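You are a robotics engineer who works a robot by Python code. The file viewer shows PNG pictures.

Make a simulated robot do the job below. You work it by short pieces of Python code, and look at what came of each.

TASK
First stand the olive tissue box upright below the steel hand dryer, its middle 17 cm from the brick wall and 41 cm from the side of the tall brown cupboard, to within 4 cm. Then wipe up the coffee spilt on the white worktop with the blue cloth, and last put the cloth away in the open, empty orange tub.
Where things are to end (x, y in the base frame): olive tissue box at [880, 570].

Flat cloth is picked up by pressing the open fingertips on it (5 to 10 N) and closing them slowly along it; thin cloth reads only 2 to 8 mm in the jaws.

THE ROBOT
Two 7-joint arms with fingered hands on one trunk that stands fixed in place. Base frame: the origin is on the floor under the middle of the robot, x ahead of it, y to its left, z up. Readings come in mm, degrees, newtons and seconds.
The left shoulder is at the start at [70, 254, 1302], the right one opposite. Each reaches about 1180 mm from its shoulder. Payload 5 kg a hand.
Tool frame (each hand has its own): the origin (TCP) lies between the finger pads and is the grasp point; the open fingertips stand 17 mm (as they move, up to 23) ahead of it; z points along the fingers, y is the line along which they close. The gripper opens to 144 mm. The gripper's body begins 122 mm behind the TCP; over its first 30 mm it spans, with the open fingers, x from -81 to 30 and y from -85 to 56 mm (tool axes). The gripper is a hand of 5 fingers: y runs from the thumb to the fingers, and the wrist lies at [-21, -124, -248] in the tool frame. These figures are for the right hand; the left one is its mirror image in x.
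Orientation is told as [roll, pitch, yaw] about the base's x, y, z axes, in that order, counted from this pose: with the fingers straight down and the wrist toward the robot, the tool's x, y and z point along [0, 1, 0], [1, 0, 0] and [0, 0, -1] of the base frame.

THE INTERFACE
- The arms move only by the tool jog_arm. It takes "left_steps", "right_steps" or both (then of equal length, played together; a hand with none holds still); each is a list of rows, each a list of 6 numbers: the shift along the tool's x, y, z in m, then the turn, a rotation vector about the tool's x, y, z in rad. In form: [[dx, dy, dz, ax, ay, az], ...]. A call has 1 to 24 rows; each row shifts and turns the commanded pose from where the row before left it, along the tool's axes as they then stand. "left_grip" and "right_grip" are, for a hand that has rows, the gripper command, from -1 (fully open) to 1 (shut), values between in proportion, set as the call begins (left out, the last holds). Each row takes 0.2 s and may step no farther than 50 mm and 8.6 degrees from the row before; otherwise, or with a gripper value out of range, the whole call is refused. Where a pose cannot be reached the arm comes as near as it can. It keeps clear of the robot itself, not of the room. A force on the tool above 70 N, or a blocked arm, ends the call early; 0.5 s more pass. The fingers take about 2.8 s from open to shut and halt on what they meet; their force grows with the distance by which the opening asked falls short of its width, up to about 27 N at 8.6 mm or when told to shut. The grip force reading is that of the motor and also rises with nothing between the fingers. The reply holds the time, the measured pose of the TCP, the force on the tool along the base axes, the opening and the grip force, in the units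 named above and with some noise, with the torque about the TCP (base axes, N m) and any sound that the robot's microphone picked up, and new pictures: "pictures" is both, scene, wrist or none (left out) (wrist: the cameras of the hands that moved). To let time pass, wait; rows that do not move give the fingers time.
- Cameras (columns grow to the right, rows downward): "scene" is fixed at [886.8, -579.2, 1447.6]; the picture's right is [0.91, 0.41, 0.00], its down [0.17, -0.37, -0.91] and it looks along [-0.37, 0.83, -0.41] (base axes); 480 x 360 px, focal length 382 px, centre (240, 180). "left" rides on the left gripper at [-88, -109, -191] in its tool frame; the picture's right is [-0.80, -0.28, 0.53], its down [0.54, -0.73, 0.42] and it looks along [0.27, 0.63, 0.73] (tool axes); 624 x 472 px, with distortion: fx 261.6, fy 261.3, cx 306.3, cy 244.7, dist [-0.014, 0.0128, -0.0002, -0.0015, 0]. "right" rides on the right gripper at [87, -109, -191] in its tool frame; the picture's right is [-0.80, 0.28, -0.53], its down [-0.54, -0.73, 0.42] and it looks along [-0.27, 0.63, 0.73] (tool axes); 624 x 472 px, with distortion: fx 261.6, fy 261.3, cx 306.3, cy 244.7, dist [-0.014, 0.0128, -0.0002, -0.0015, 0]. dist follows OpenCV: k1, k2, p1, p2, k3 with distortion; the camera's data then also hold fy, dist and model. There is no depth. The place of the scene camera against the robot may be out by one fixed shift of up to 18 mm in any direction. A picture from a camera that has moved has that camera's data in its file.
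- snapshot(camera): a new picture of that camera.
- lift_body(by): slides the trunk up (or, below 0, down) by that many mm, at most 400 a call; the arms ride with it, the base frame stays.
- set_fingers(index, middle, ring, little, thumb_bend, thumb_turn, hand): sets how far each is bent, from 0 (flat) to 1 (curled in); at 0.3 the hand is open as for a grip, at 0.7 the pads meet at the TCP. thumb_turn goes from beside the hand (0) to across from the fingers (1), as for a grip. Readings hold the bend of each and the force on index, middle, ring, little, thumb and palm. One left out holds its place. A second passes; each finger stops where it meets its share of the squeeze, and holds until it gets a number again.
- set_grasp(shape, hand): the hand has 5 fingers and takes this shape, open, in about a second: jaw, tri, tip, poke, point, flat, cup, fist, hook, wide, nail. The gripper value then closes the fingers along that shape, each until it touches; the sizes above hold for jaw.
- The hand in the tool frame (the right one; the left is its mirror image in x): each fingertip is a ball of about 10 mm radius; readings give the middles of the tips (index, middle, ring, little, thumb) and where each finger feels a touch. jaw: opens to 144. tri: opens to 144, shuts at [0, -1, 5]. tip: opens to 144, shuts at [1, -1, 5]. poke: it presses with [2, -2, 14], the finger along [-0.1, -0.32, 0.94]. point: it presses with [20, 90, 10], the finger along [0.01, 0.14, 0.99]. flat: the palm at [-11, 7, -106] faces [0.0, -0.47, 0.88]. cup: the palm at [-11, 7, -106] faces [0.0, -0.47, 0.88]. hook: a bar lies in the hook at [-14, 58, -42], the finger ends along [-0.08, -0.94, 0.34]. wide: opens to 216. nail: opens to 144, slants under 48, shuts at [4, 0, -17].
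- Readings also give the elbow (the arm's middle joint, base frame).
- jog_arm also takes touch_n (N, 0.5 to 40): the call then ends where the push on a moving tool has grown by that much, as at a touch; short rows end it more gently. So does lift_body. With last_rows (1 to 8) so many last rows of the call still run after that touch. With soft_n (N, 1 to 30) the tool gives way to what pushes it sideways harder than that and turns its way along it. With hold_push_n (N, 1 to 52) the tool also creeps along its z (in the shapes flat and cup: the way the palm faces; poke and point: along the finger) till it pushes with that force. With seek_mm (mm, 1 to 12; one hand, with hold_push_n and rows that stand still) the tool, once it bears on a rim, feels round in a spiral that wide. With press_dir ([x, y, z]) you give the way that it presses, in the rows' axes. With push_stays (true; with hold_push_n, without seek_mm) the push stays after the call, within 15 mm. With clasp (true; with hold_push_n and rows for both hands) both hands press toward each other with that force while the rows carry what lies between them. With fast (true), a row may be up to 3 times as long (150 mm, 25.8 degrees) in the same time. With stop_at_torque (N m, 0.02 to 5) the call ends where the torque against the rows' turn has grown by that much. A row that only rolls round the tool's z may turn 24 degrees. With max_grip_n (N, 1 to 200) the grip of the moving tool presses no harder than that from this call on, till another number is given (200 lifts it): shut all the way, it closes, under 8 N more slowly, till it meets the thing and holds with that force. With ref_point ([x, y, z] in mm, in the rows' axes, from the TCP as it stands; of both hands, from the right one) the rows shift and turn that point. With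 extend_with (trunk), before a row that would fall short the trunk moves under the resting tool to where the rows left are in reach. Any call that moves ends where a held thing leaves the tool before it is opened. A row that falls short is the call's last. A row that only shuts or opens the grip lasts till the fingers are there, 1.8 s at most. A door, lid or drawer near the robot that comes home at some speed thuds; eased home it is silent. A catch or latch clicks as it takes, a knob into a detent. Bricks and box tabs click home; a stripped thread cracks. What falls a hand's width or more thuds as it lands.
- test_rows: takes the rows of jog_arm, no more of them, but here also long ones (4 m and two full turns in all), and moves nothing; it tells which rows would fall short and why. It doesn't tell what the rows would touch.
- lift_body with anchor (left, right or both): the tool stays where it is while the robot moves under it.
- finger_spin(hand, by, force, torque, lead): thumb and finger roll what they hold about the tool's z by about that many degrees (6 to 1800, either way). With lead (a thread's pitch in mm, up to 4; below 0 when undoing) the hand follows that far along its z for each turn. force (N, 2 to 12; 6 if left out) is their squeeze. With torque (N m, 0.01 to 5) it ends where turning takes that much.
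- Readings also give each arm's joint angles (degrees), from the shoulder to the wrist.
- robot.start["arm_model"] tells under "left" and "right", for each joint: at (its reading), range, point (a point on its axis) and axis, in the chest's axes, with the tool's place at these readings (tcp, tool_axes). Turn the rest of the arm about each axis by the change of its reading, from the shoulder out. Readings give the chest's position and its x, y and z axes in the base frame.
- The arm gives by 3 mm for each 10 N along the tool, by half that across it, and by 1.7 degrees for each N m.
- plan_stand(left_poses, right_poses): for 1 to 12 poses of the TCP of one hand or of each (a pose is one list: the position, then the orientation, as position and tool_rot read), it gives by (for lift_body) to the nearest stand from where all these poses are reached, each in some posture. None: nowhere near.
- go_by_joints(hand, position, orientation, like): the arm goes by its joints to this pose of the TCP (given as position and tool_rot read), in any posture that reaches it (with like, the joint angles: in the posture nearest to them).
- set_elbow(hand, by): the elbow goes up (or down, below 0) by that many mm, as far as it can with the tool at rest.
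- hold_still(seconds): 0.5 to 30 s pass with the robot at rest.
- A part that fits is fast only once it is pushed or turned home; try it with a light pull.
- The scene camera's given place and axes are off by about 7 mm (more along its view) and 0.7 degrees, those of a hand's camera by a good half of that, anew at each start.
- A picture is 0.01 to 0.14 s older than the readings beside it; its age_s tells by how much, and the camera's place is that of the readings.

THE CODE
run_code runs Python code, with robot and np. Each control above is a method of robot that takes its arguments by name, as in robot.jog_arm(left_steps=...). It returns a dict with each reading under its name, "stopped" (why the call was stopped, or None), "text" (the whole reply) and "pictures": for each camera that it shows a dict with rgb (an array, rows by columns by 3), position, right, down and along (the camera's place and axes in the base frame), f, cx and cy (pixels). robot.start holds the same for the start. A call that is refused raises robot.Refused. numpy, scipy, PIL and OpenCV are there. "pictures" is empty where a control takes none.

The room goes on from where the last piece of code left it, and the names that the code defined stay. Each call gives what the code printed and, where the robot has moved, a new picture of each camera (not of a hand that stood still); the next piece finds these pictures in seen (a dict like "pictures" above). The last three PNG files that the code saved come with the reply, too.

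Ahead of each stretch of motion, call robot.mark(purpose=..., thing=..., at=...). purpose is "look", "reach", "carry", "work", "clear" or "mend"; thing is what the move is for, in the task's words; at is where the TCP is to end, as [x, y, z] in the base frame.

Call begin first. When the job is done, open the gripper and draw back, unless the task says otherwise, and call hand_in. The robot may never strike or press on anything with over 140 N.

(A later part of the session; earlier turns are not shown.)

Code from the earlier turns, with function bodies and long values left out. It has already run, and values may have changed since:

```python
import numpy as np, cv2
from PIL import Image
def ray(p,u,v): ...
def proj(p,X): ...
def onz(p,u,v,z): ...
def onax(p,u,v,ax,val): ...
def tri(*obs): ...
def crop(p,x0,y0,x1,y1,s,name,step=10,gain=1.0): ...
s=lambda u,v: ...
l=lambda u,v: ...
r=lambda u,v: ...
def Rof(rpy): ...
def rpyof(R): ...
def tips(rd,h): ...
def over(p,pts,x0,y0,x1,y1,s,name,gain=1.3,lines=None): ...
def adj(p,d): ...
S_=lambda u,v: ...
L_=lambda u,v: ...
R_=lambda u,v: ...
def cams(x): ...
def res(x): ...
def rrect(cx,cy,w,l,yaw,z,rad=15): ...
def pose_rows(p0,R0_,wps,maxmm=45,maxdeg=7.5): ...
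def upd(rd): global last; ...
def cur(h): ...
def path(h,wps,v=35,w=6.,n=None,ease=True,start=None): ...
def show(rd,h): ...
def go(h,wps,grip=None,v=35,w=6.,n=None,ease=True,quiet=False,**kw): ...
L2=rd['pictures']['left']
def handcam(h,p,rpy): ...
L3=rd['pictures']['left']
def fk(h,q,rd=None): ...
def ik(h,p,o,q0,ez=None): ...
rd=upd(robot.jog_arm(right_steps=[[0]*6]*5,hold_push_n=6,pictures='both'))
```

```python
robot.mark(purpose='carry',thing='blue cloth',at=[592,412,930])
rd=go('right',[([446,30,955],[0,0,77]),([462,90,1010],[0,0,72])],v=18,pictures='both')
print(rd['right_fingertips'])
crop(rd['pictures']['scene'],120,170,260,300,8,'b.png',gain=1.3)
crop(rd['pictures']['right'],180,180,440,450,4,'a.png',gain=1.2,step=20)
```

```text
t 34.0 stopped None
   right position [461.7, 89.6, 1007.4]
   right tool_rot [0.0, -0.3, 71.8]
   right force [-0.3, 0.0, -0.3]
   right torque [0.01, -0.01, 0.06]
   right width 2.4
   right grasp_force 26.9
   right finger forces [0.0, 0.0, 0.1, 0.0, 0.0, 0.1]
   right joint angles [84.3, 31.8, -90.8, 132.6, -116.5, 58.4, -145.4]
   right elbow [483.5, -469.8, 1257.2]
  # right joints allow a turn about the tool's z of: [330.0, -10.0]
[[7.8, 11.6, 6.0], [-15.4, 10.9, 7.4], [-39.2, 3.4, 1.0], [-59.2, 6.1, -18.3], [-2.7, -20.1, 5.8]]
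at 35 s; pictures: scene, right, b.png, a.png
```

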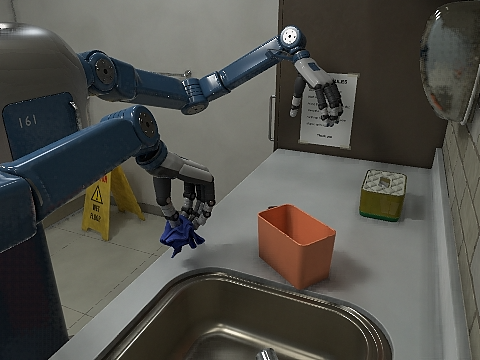

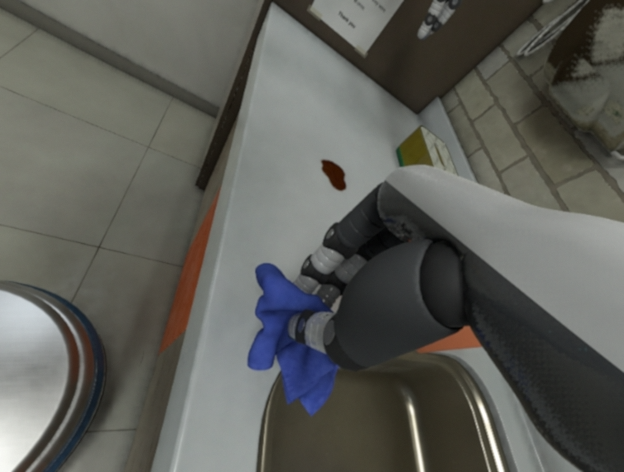

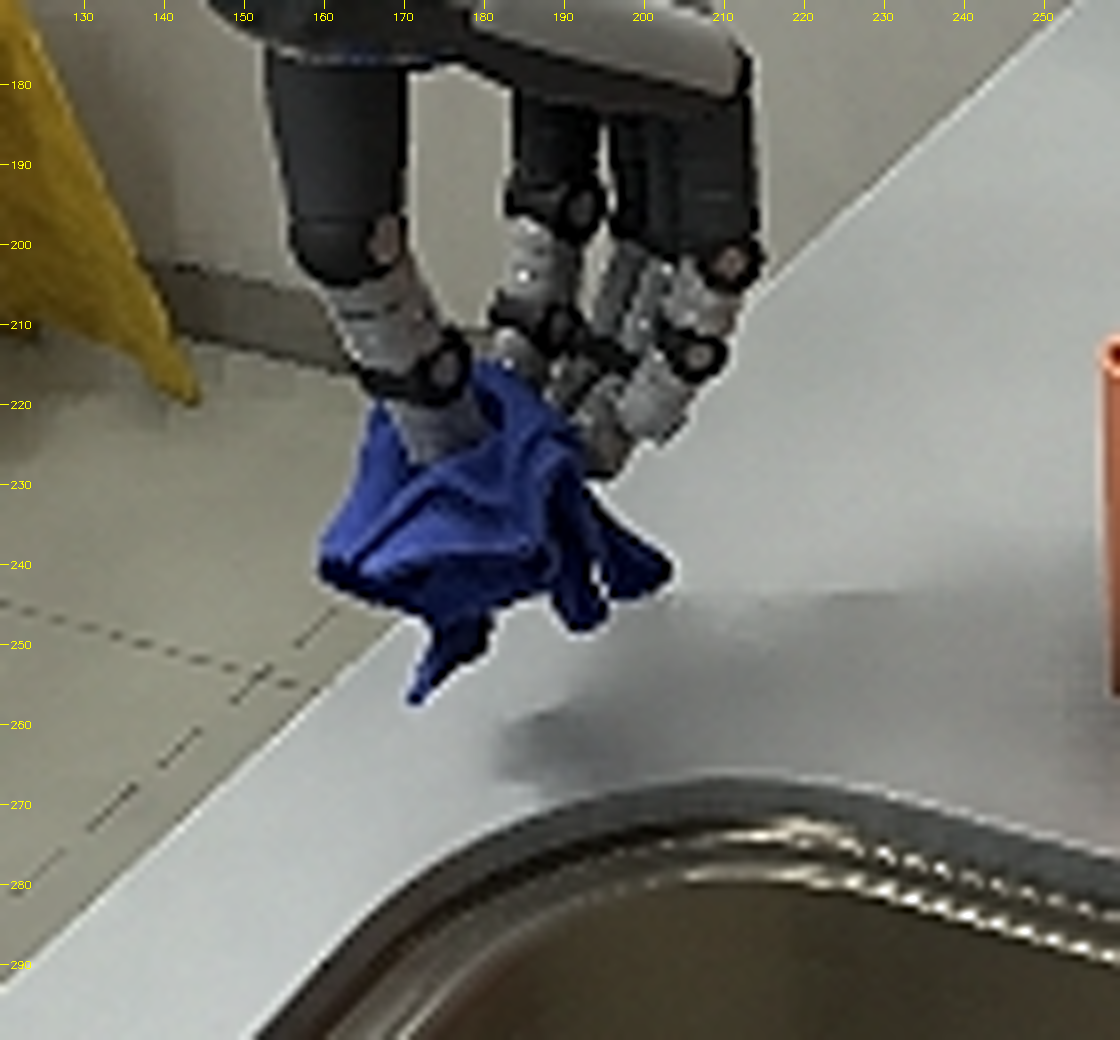

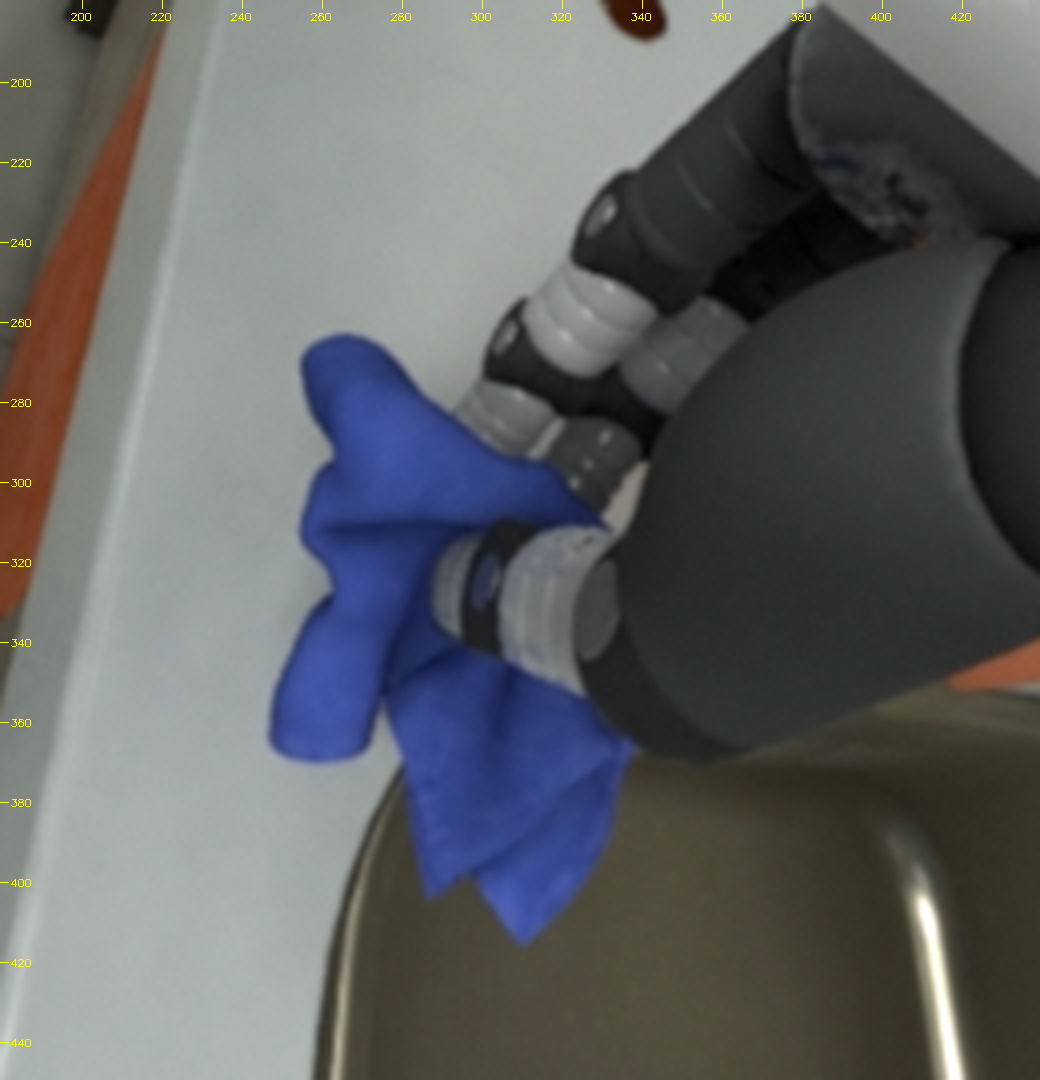

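```python
def spillmask(p,z=900,x0=480,x1=720,y0=300,y1=540):
    xs,ys=np.meshgrid(np.arange(x1,x0,-.5),np.arange(y1,y0,-.5),indexing='ij')
    uv=proj(p,np.c_[xs.ravel(),ys.ravel(),np.full(xs.size,z)]).reshape(*xs.shape,2).astype(np.float32)
    a=cv2.remap(p['rgb'],uv[...,0],uv[...,1],cv2.INTER_CUBIC)
    return a,xs,ys
def top(p,name=None,gain=1.3):
    a,xs,ys=spillmask(p);f=a.astype(float)
    m=(f[...,0]>1.25*f[...,2]+8)&(f[...,0]>f[...,1]+6)&(ys>310)
    b=np.clip(f*gain,0,255).astype(np.uint8)
    for x in range(500,720,50): cv2.putText(b,f'x{x}',(2,int((720-x)*2)+4),0,.4,(255,255,0),1)
    for y in range(350,540,50): cv2.putText(b,f'y{y}',(int((540-y)*2)-14,12),0,.4,(255,255,0),1)
    if m.any(): print('brown mm2',m.sum()/4,'x',xs[m].min(),xs[m].max(),'y',ys[m].min(),ys[m].max(),'mid',xs[m].mean().round(),ys[m].mean().round())
    else: print('no brown')
    if name: Image.fromarray(b).save(name)
    return b
top(L2);top(L3)
wps=[([490,250,1005],[0,0,64]),([550,342,975],[0,0,60]),([560,356,945],[0,0,60])]
print(robot.test_rows(right_steps=path('right',wps,v=30))['text'].split('\n')[0])
robot.mark(purpose='carry',thing='blue cloth',at=[560,356,925])
rd=go('right',wps,v=30)
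rd=go('right',[([560,356,915],[0,0,60])],n=8,ease=False,touch_n=4,pictures='both')
Lp=robot.snapshot(camera='left')['pictures']['left']
crop(Lp,400,60,624,260,5,'a.png',gain=1.3,step=20)
```

```text
brown mm2 3532.5 x 560.0 623.0 y 376.5 540.0 mid 593.0 421.0
brown mm2 3310.5 x 561.5 621.0 y 376.5 448.5 mid 593.0 415.0
every row is in reach
t 37.9 stopped None
   right position [559.7, 356.1, 944.2]
   right tool_rot [0.0, 0.3, 60.0]
   right force [-0.4, -0.1, 0.2]
   right torque [0.02, -0.04, 0.04]
   right width 1.8
   right grasp_force 27.6
   right finger forces [0.0, 0.0, 0.0, 0.1, 0.0, 0.0]
   right joint angles [80.8, -2.5, -93.8, 94.0, -124.5, 58.8, -135.4]
   right elbow [532.5, -199.1, 1223.8]
  # right joints allow a turn about the tool's z of: [80.0, -20.0]
t 39.4 stopped stopped in row 5 (right hand): the force on the tool changed by as much as was asked; the commanded pose now lies on the row's line, as far along as the tool got
   right position [559.3, 355.4, 933.0]
   right tool_rot [-0.1, 0.2, 60.0]
   right force [0.6, -0.7, 2.9]
   right torque [-0.02, -0.02, 0.07]
   right width 1.8
   right grasp_force 26.8
   right finger forces [0.0, 0.1, 0.1, 0.1, 0.1, 0.0]
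   right joint angles [80.0, -2.5, -94.6, 93.6, -125.6, 58.1, -135.1]
   right elbow [529.3, -199.0, 1221.4]
  # right joints allow a turn about the tool's z of: [90.0, -20.0]
  # stopped in row 5 (right hand): the force on the tool changed by as much as was asked; the commanded pose now lies on the row's line, as far along as the tool got
at 40 s; pictures: scene, right, a.png
```

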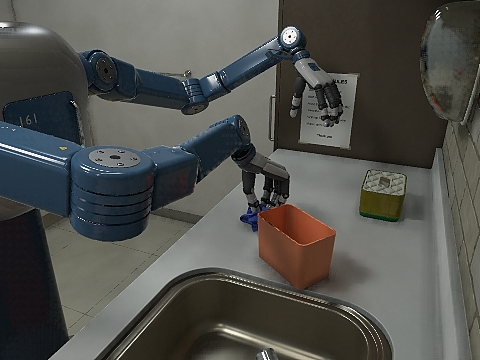

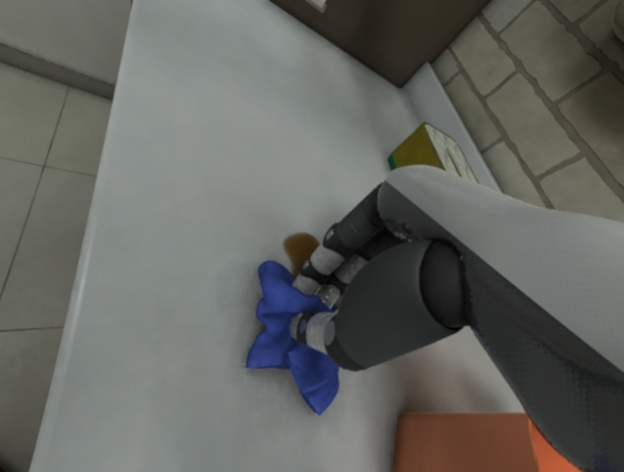

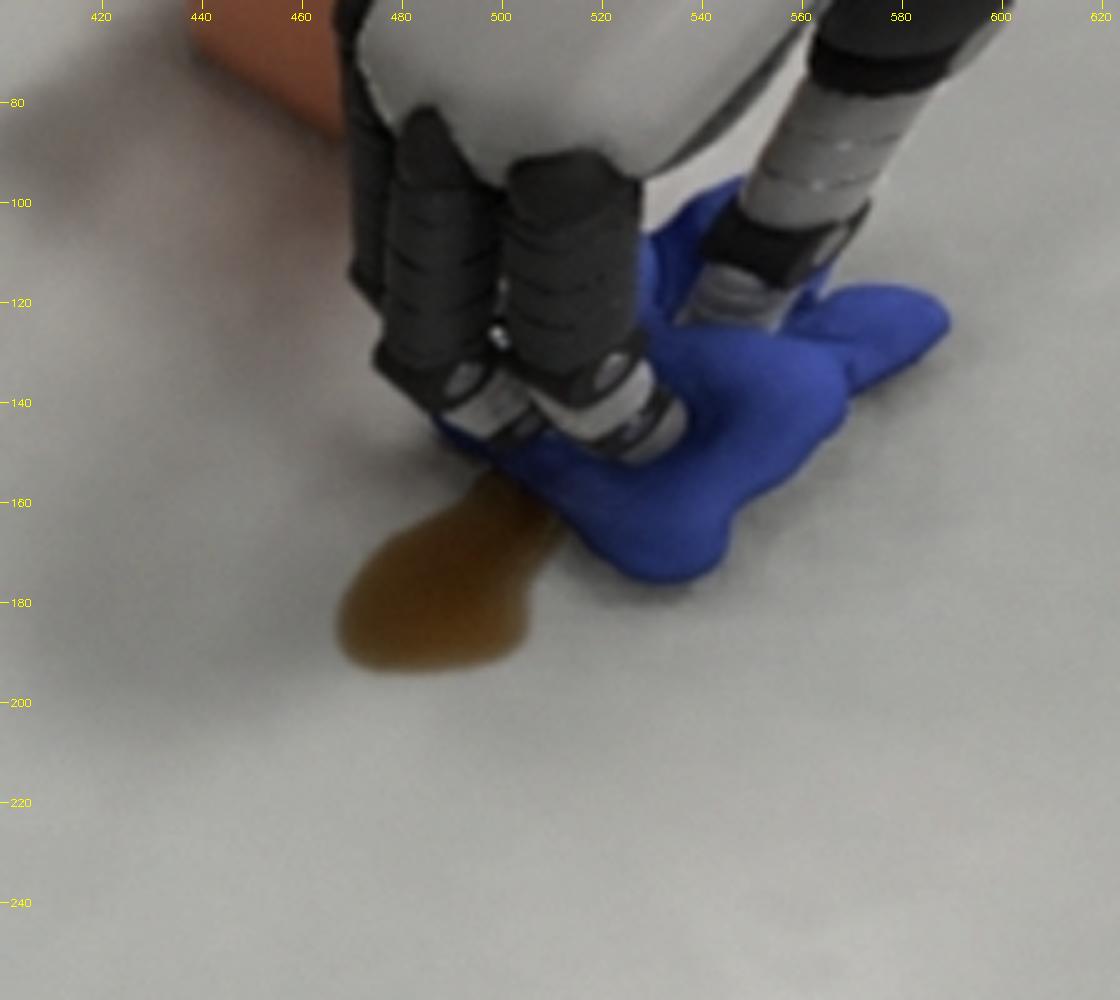

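```python
def wipe(pts,v=10,push=6,yaw=60,**kw):
    p,R=cur('right');R=Rof([0,0,yaw])
    rows=path('right',[([x,y,p[2]],[0,0,yaw]) for x,y in pts],v=v,start=(p,R))
    assert len(rows)<=24,len(rows)
    rd=upd(robot.jog_arm(right_steps=rows,hold_push_n=push,**kw));show(rd,'right');print(rd['right_fingertips']);return rd
robot.mark(purpose='work',thing='coffee spilt on the worktop',at=[618,470,930])
rd=wipe([(590,412),(618,470)],v=9,pictures='both')
Lp=robot.snapshot(camera='left')['pictures']['left']
crop(Lp,380,60,604,260,5,'a.png',gain=1.3,step=20)
Image.fromarray(np.hstack([top(Lp),top(rd['pictures']['right'])])).save('b.png')
```

```text
t 43.3 stopped None
   right position [618.8, 468.5, 930.9]
   right tool_rot [-0.1, 0.4, 59.9]
   right force [-1.0, -3.0, 6.5]
   right torque [-0.14, 0.04, 0.07]
   right width 1.6
   right grasp_force 26.7
   right finger forces [0.1, 0.0, 0.0, 0.0, 0.0, 0.0]
   right joint angles [79.8, -17.8, -93.7, 66.5, -117.4, 53.0, -148.2]
   right elbow [498.5, -78.5, 1222.8]
  # right joints allow a turn about the tool's z of: [30.0, -10.0]
[[7.8, 10.4, 6.2], [-14.6, 11.0, 8.1], [-39.0, 3.8, -0.1], [-59.2, 6.1, -18.3], [-4.1, -21.0, 5.3]]
no brown
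no brown
at 43 s; pictures: scene, right, a.png, b.png
```

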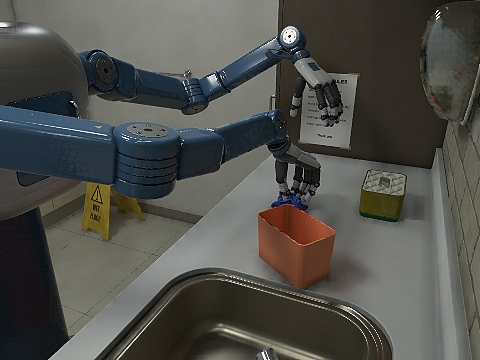

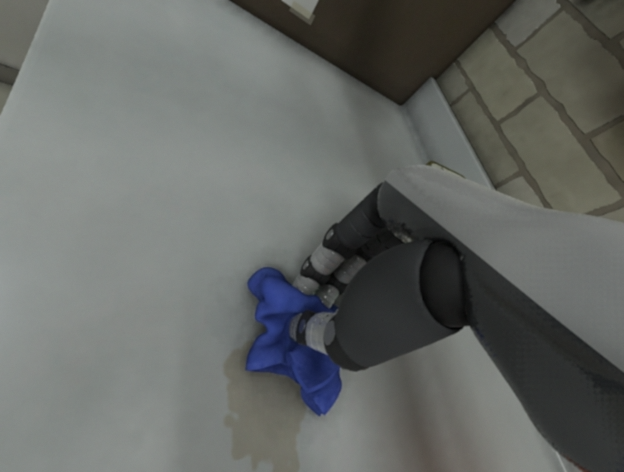

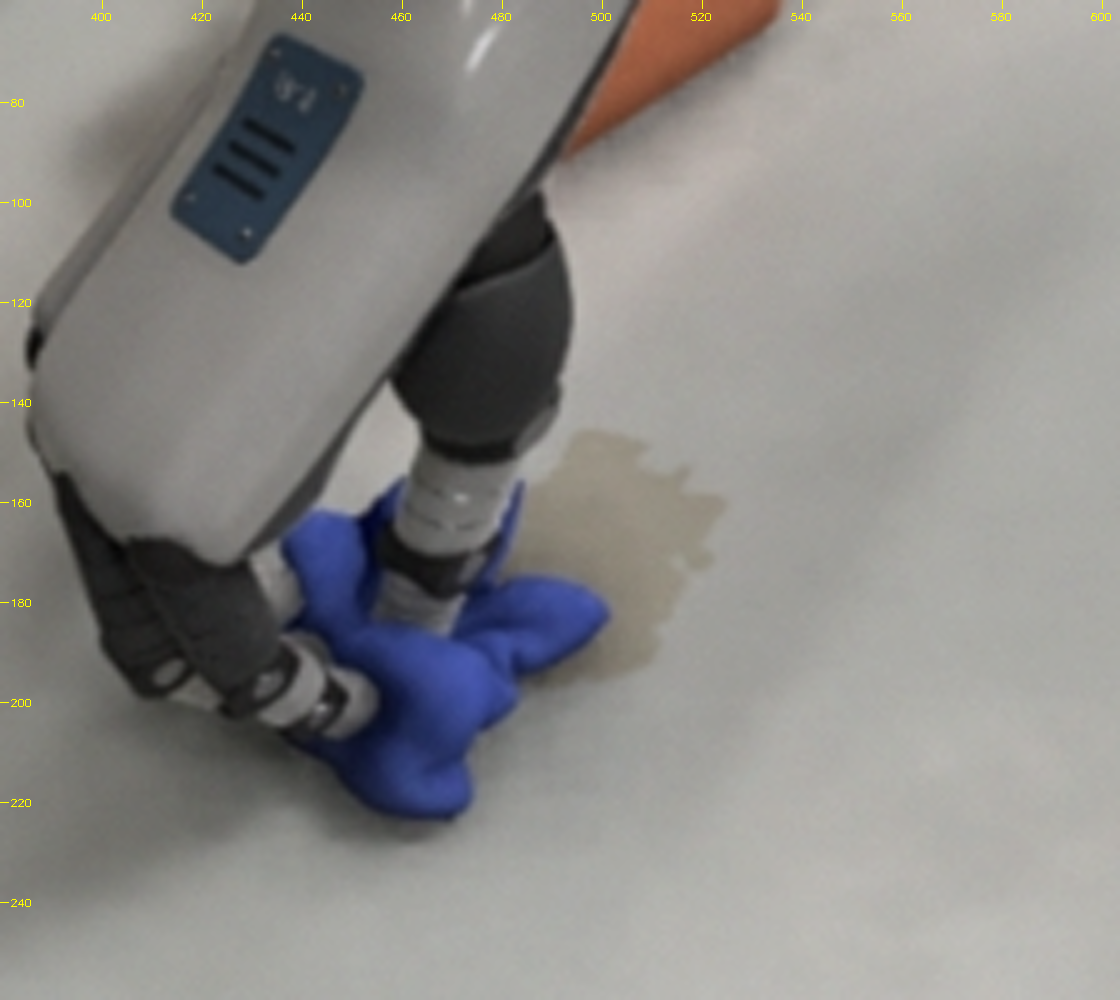

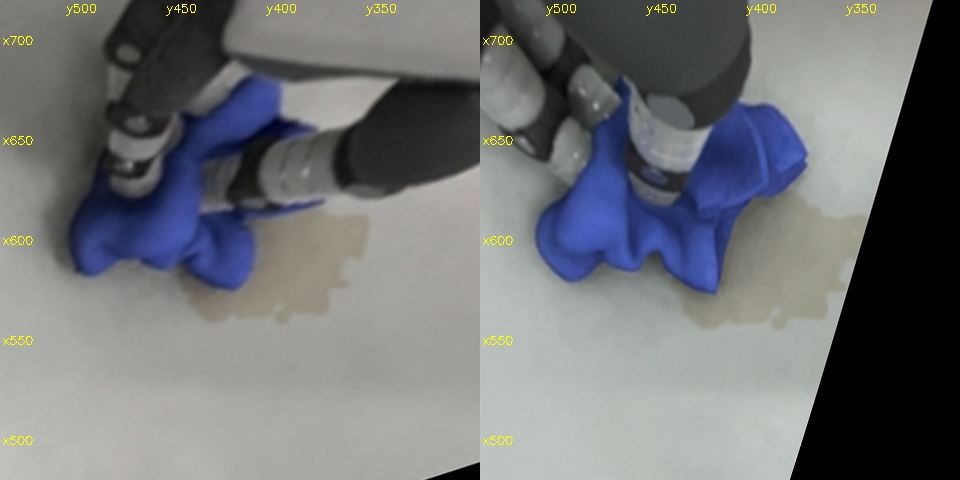

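```python
robot.mark(purpose='work',thing='coffee spilt on the worktop',at=[570,335,930])
rd=wipe([(608,440),(598,385),(570,335)],v=10,push=8,pictures='both')
Lp=robot.snapshot(camera='left')['pictures']['left']
crop(Lp,400,60,624,260,5,'a.png',gain=1.3,step=20)
Image.fromarray(np.hstack([top(Lp),top(rd['pictures']['right'])])).save('b.png')
```

```text
t 47.1 stopped None
   right position [571.2, 338.4, 930.0]
   right tool_rot [0.0, -0.2, 59.9]
   right force [1.4, 2.3, 7.7]
   right torque [0.05, -0.04, 0.02]
   right width 0.3
   right grasp_force 26.6
   right finger forces [0.0, 0.0, 0.0, 0.0, 0.0, 0.1]
   right joint angles [81.0, -0.3, -96.0, 94.8, -125.3, 55.9, -134.8]
   right elbow [532.3, -216.6, 1227.6]
  # right joints allow a turn about the tool's z of: [90.0, -20.0]
[[10.1, 9.1, 6.5], [-16.1, 9.8, 8.0], [-39.0, 3.8, -0.1], [-59.2, 6.1, -18.3], [-2.7, -21.3, 5.3]]
no brown
no brown
at 47 s; pictures: scene, right, a.png, b.png
```

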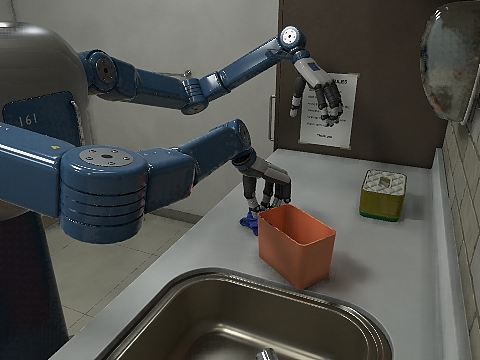

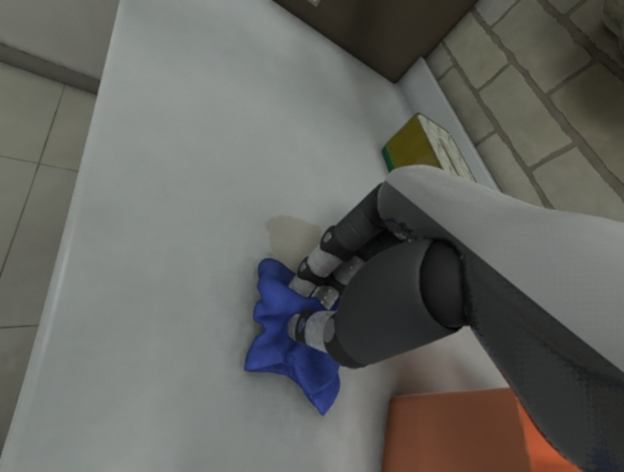

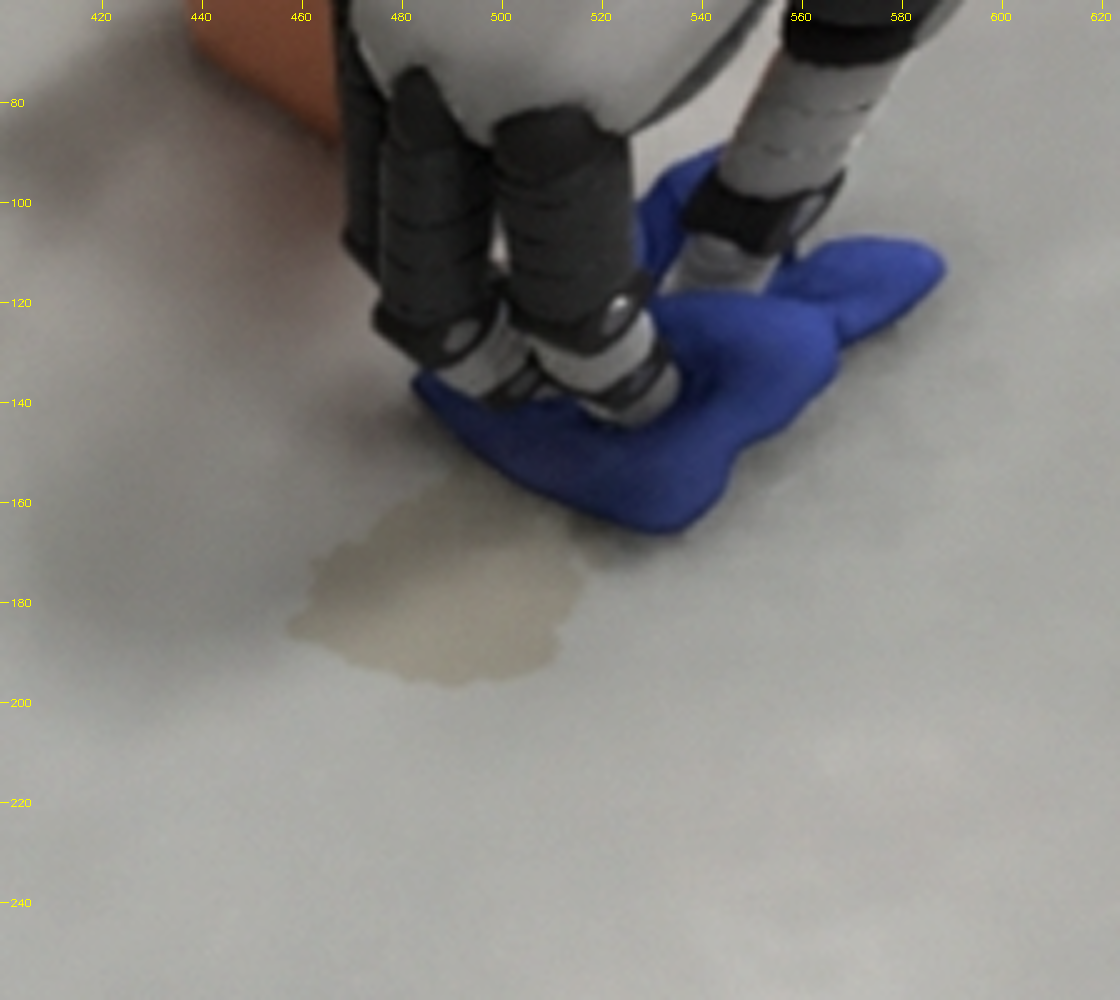

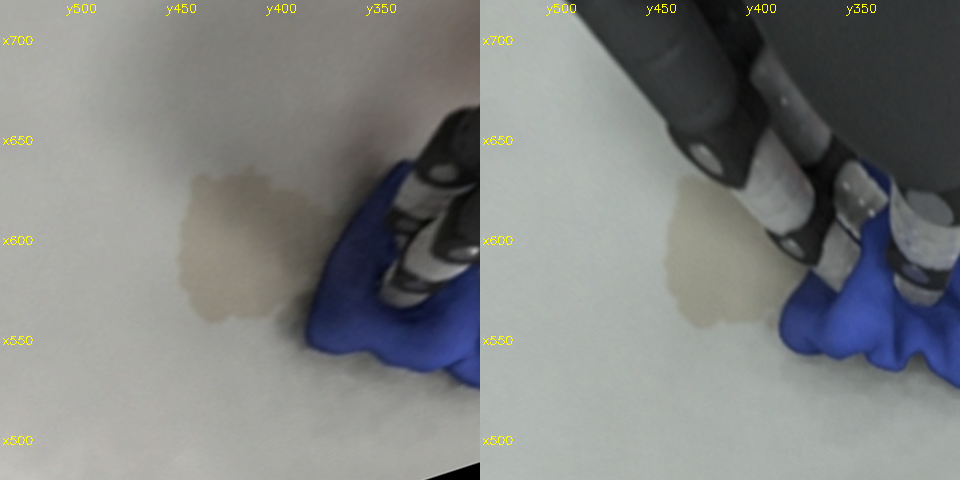

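```python
def tint(p,name=None):
    a,xs,ys=spillmask(p);f=cv2.GaussianBlur(a.astype(np.float32),(0,0),2)+1
    t=np.log(f[...,0]/f[...,2]);ref=np.median(t[(xs>500)&(xs<530)&(ys>420)&(ys<480)])
    t=t-ref
    print('tint',[(x,y,round(float(t[int((720-x)*2),int((540-y)*2)]),3)) for x,y in[(595,420),(570,425),(620,425),(595,440),(595,390),(600,365),(570,385)]])
    b=cv2.applyColorMap(np.clip((t+.03)/.2*255,0,255).astype(np.uint8),cv2.COLORMAP_JET)[...,::-1]
    return b
tint(Lp)
robot.mark(purpose='work',thing='coffee spilt on the worktop',at=[570,340,930])
rd=wipe([(572,385),(574,430),(595,455),(620,432),(618,385),(598,358),(575,380)],v=13,push=8)
rd=wipe([(578,425),(598,450),(618,425),(612,380),(590,352),(560,335)],v=13,push=8,pictures='both')
Lp=robot.snapshot(camera='left')['pictures']['left']
crop(Lp,400,60,624,260,5,'a.png',gain=1.3,step=20)
Image.fromarray(np.hstack([top(Lp),tint(Lp),top(rd['pictures']['right'])])).save('b.png')
```

```text
tint [(595, 420, 0.107), (570, 425, 0.096), (620, 425, 0.116), (595, 440, 0.087), (595, 390, 0.124), (600, 365, -0.575), (570, 385, -0.077)]
t 52.2 stopped None
   right position [576.4, 376.5, 928.7]
   right tool_rot [-0.3, 0.3, 59.8]
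   right force [0.8, -2.7, 8.0]
   right torque [-0.13, -0.05, 0.01]
   right width 0.3
   right grasp_force 27.1
   right finger forces [0.0, 0.1, 0.0, 0.0, 0.0, 0.1]
   right joint angles [81.9, -5.5, -96.7, 88.4, -123.1, 55.1, -135.9]
   right elbow [527.4, -174.0, 1233.0]
  # right joints allow a turn about the tool's z of: [70.0, -20.0]
[[9.5, 9.3, 6.3], [-16.1, 9.8, 8.0], [-39.0, 3.1, 0.2], [-59.2, 6.1, -18.3], [-2.7, -21.3, 5.3]]
t 56.5 stopped None
   right position [558.7, 338.1, 929.6]
   right tool_rot [-0.1, -0.2, 59.9]
   right force [3.8, 0.8, 8.8]
   right torque [-0.03, -0.05, 0.0]
   right width 0.3
   right grasp_force 26.8
   right finger forces [0.0, 0.0, 0.1, 0.0, 0.0, 0.1]
   right joint angles [82.6, -0.6, -97.8, 96.3, -125.7, 55.4, -131.9]
   right elbow [532.4, -217.0, 1235.7]
  # right joints allow a turn about the tool's z of: [90.0, -20.0]
[[9.5, 9.3, 6.3], [-16.1, 9.8, 8.0], [-39.0, 3.1, 0.2], [-59.2, 6.1, -18.3], [-2.7, -21.3, 5.3]]
no brown
tint [(595, 420, 0.057), (570, 425, 0.04), (620, 425, 0.073), (595, 440, 0.049), (595, 390, 0.062), (600, 365, -0.009), (570, 385, 0.026)]
no brown
at 57 s; pictures: scene, right, a.png, b.png
```

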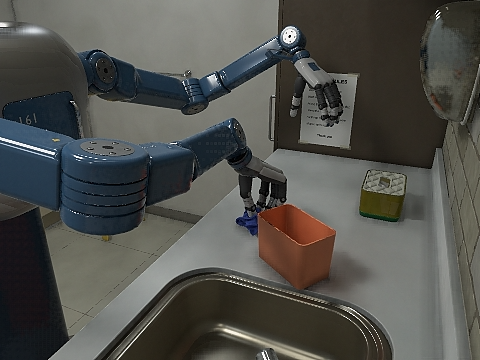

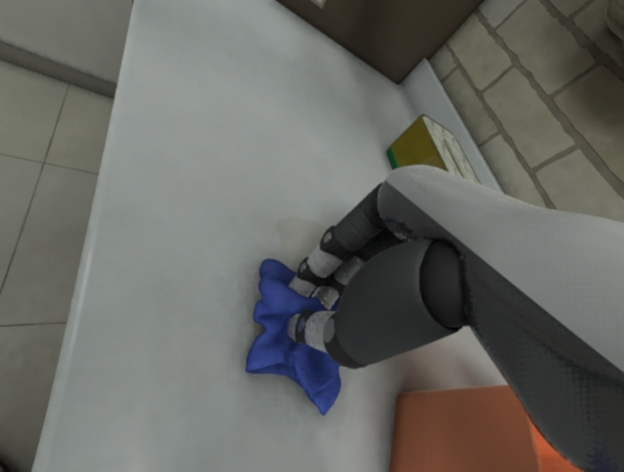

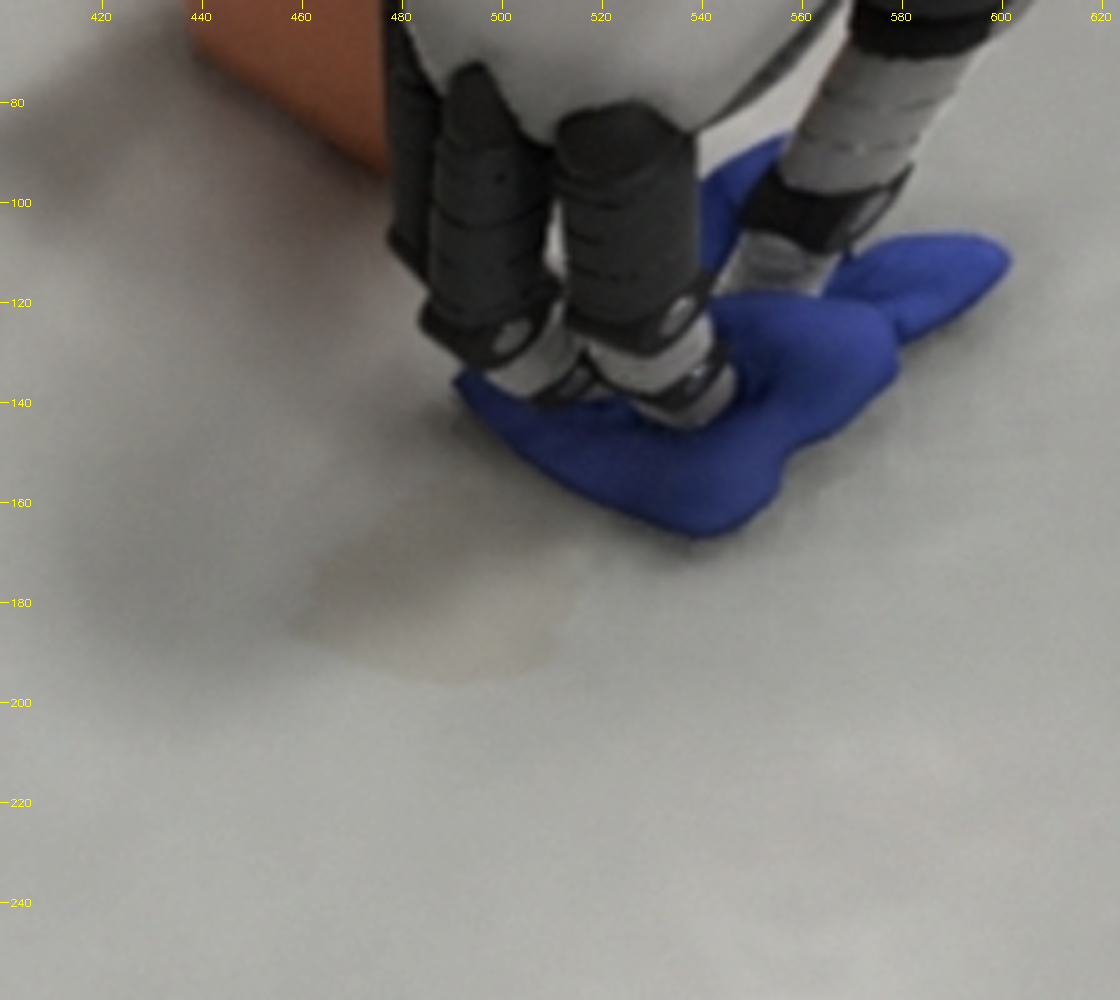

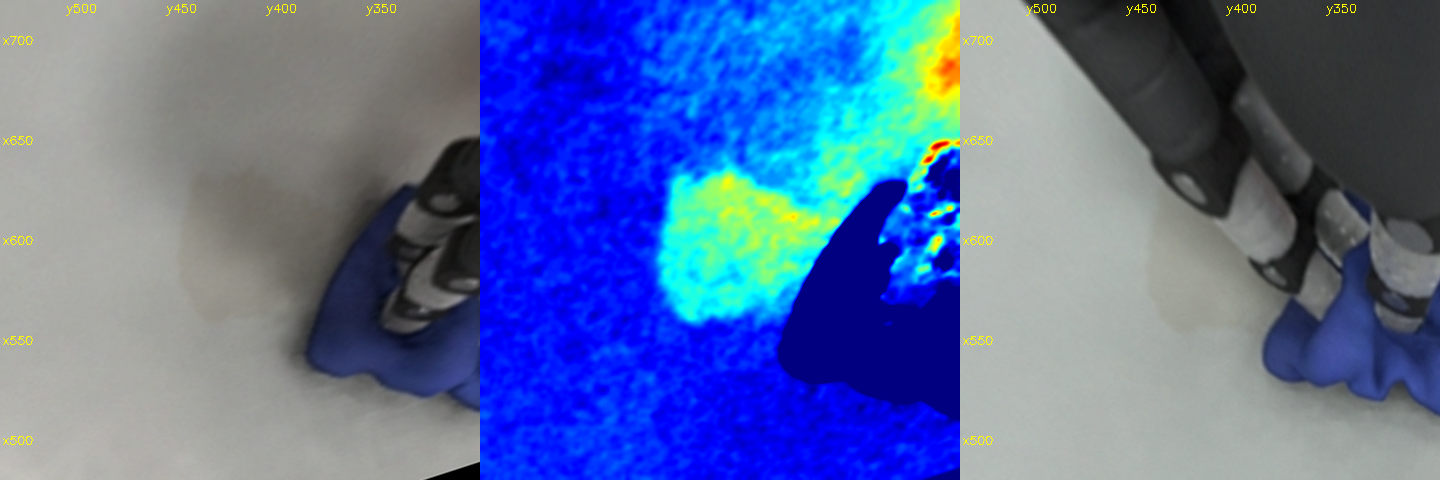

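```python
robot.mark(purpose='work',thing='coffee spilt on the worktop',at=[560,335,930])
rd=wipe([(578,380),(580,425),(602,448),(624,425),(618,380),(598,360),(578,385),(585,430),(605,445),(622,420)],v=19,push=10)
rd=wipe([(615,378),(596,362),(580,388),(585,428),(604,445),(622,420),(612,378),(590,352),(555,332)],v=19,push=10,pictures='both')
Lp=robot.snapshot(camera='left')['pictures']['left']
crop(Lp,400,60,624,260,5,'a.png',gain=1.3,step=20)
Image.fromarray(np.hstack([top(Lp),tint(Lp),top(rd['pictures']['right'])])).save('b.png')
```

```text
t 61.7 stopped None
   right position [619.9, 421.1, 928.4]
   right tool_rot [0.1, -0.1, 59.9]
   right force [-0.1, 2.8, 8.3]
   right torque [-0.02, 0.03, 0.03]
   right width 0.3
   right grasp_force 26.4
   right finger forces [0.0, 0.1, 0.0, 0.0, 0.1, 0.1]
   right joint angles [82.8, -11.2, -97.4, 75.5, -116.8, 50.4, -143.4]
   right elbow [517.8, -128.2, 1241.6]
  # right joints allow a turn about the tool's z of: [60.0, -10.0]
[[9.9, 8.4, 6.3], [-16.1, 9.8, 8.0], [-39.0, 3.1, 0.2], [-59.2, 6.1, -18.3], [-2.7, -21.3, 5.3]]
t 65.9 stopped None
   right position [557.0, 330.2, 928.4]
   right tool_rot [-0.1, -0.2, 59.8]
   right force [2.9, 2.3, 9.8]
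   right torque [-0.01, -0.07, 0.05]
   right width 0.3
   right grasp_force 27.0
   right finger forces [0.0, 0.0, 0.1, 0.1, 0.0, 0.0]
   right joint angles [84.3, 0.0, -99.6, 97.3, -125.3, 53.9, -130.3]
   right elbow [536.9, -218.5, 1247.5]
  # right joints allow a turn about the tool's z of: [100.0, -20.0]
[[9.9, 8.4, 6.3], [-16.1, 9.8, 8.0], [-39.0, 3.1, 0.2], [-59.2, 6.1, -18.3], [-2.7, -21.3, 5.3]]
no brown
tint [(595, 420, 0.024), (570, 425, 0.02), (620, 425, 0.03), (595, 440, 0.015), (595, 390, 0.049), (600, 365, 0.034), (570, 385, 0.004)]
no brown
at 66 s; pictures: scene, right, a.png, b.png
```

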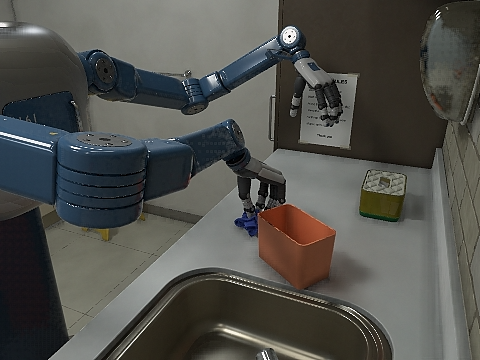

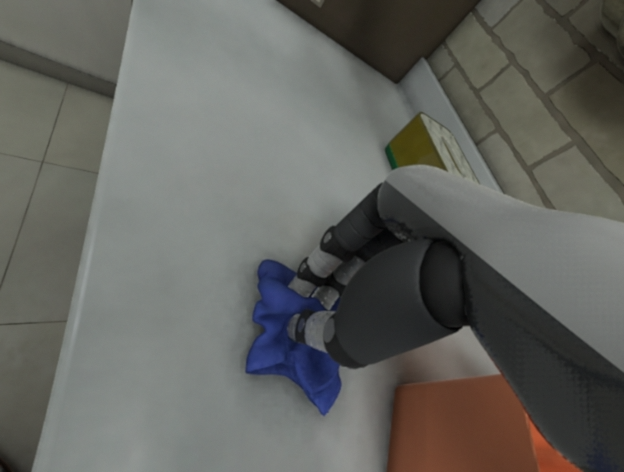

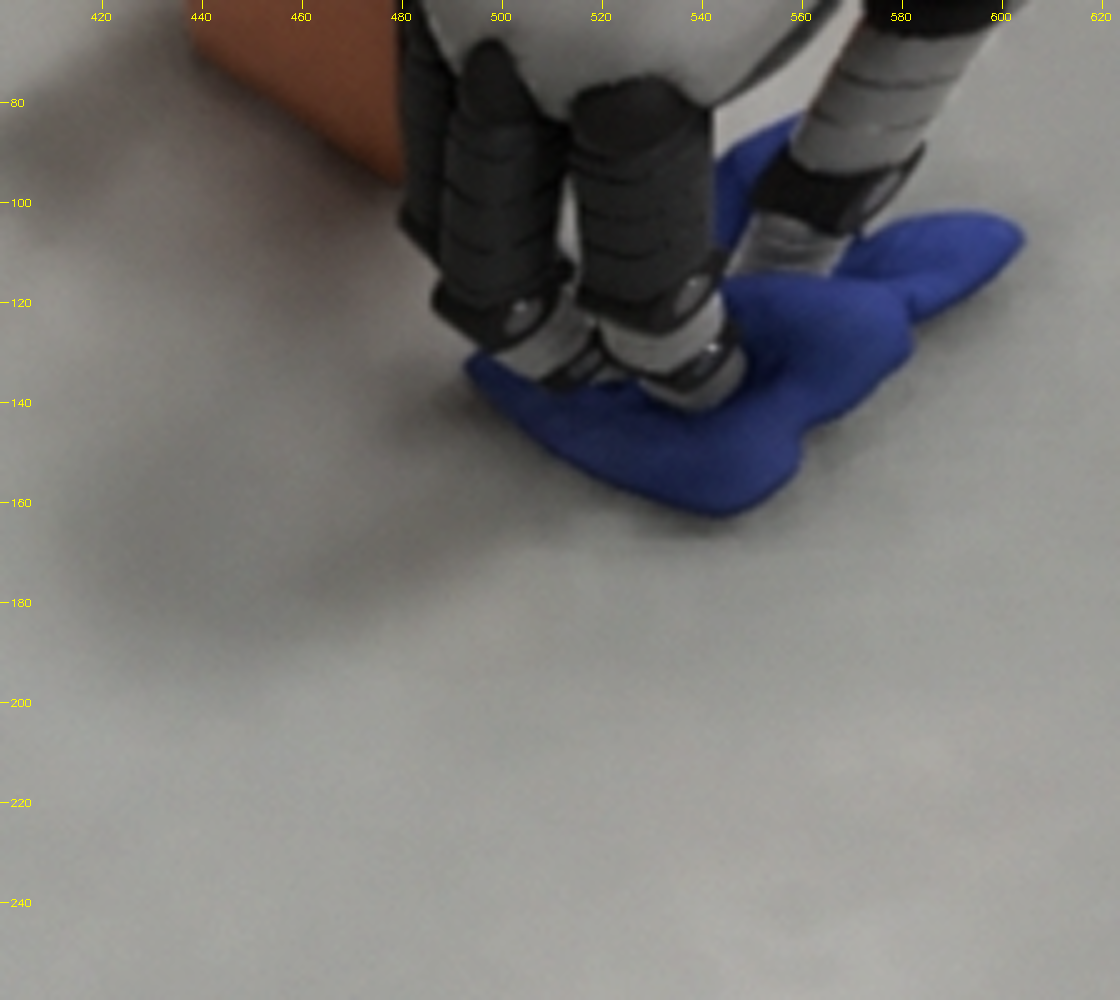

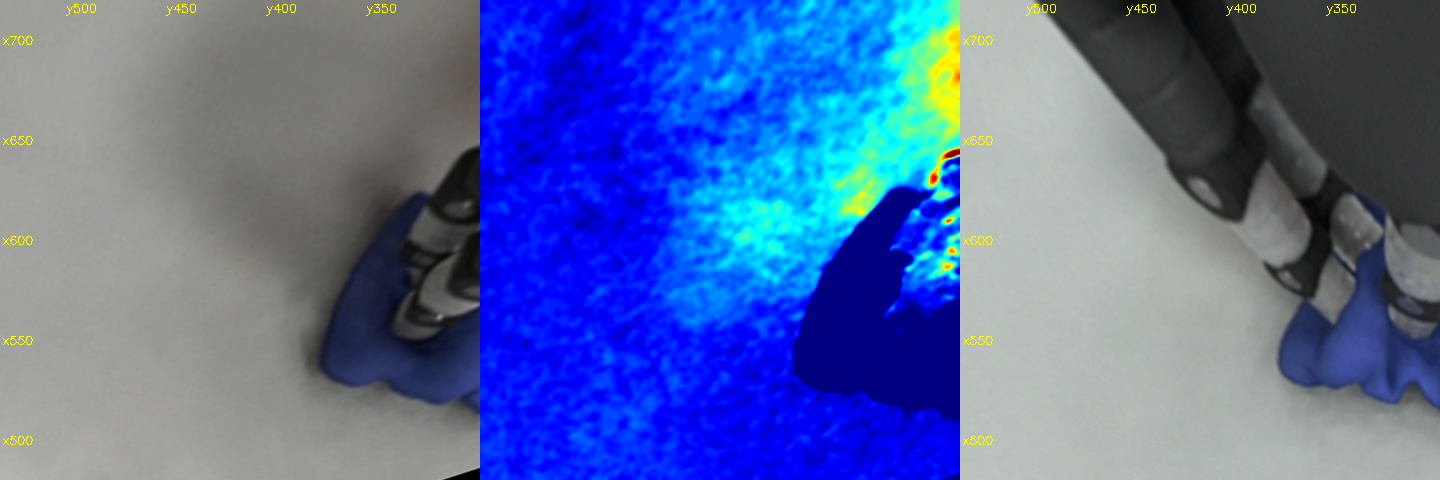

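```python
robot.mark(purpose='work',thing='coffee spilt on the worktop',at=[580,375,930])
rd=wipe([(580,380),(582,422),(602,440),(620,420),(614,380),(596,366),(584,392),(590,428),(608,435),(620,408),(608,375)],v=19,push=10)
rd=wipe([(590,372),(582,400),(594,432),(614,425),(616,392),(600,370),(580,372)],v=19,push=10)
robot.mark(purpose='carry',thing='blue cloth',at=[708,171,1040])
rd=go('right',[([578,362,985],[0,0,59]),([590,315,1075],[0,0,56]),([630,255,1112],[0,0,53])],v=28,pictures='both')
Lp=robot.snapshot(camera='left')['pictures']['left']
crop(Lp,380,0,624,260,4,'a.png',gain=1.3,step=20)
Image.fromarray(np.hstack([top(Lp),tint(Lp),top(rd['pictures']['right'])])).save('b.png')
crop(rd['pictures']['scene'],220,110,360,300,6,'c.png',gain=1.3)
```

```text
t 70.7 stopped None
   right position [609.2, 376.8, 928.8]
   right tool_rot [-0.1, -0.3, 59.8]
   right force [2.6, 2.7, 10.6]
   right torque [0.01, -0.02, 0.03]
   right width 0.3
   right grasp_force 26.8
   right finger forces [0.1, 0.0, 0.0, 0.1, 0.1, 0.0]
   right joint angles [84.8, -5.6, -99.6, 84.6, -118.9, 49.8, -138.2]
   right elbow [531.0, -175.2, 1254.3]
  # right joints allow a turn about the tool's z of: [80.0, -10.0]
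[[9.9, 8.4, 6.3], [-16.1, 9.8, 8.0], [-39.0, 3.1, 0.2], [-59.2, 6.1, -18.3], [-2.7, -21.3, 5.3]]
t 73.6 stopped None
   right position [580.1, 369.8, 928.6]
   right tool_rot [-0.2, 0.1, 59.8]
   right force [3.1, -0.4, 11.6]
   right torque [-0.14, -0.05, 0.03]
   right width 0.3
   right grasp_force 26.8
   right finger forces [0.1, 0.1, 0.0, 0.1, 0.0, 0.1]
   right joint angles [85.3, -5.1, -100.4, 89.0, -121.4, 51.4, -133.5]
   right elbow [529.8, -177.7, 1256.6]
  # right joints allow a turn about the tool's z of: [80.0, -20.0]
[[9.9, 8.4, 6.3], [-16.1, 9.8, 8.0], [-39.0, 3.1, 0.2], [-59.2, 6.1, -18.3], [-2.7, -21.3, 5.3]]
t 76.2 stopped None
   right position [627.1, 255.7, 1105.5]
   right tool_rot [0.5, -0.4, 53.3]
   right force [-0.4, 0.3, -1.7]
   right torque [0.02, 0.03, 0.05]
   right width 0.3
   right grasp_force 26.7
   right finger forces [0.1, 0.0, 0.0, 0.1, 0.0, 0.0]
   right joint angles [91.9, 9.3, -85.6, 100.2, -111.5, 64.8, -137.6]
   right elbow [537.4, -297.2, 1323.4]
  # right joints allow a turn about the tool's z of: [130.0, -20.0]
no brown
tint [(595, 420, 0.013), (570, 425, 0.006), (620, 425, 0.005), (595, 440, 0.009), (595, 390, 0.016), (600, 365, 0.008), (570, 385, 0.008)]
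no brown
at 76 s; pictures: scene, right, a.png, b.png, c.png
```

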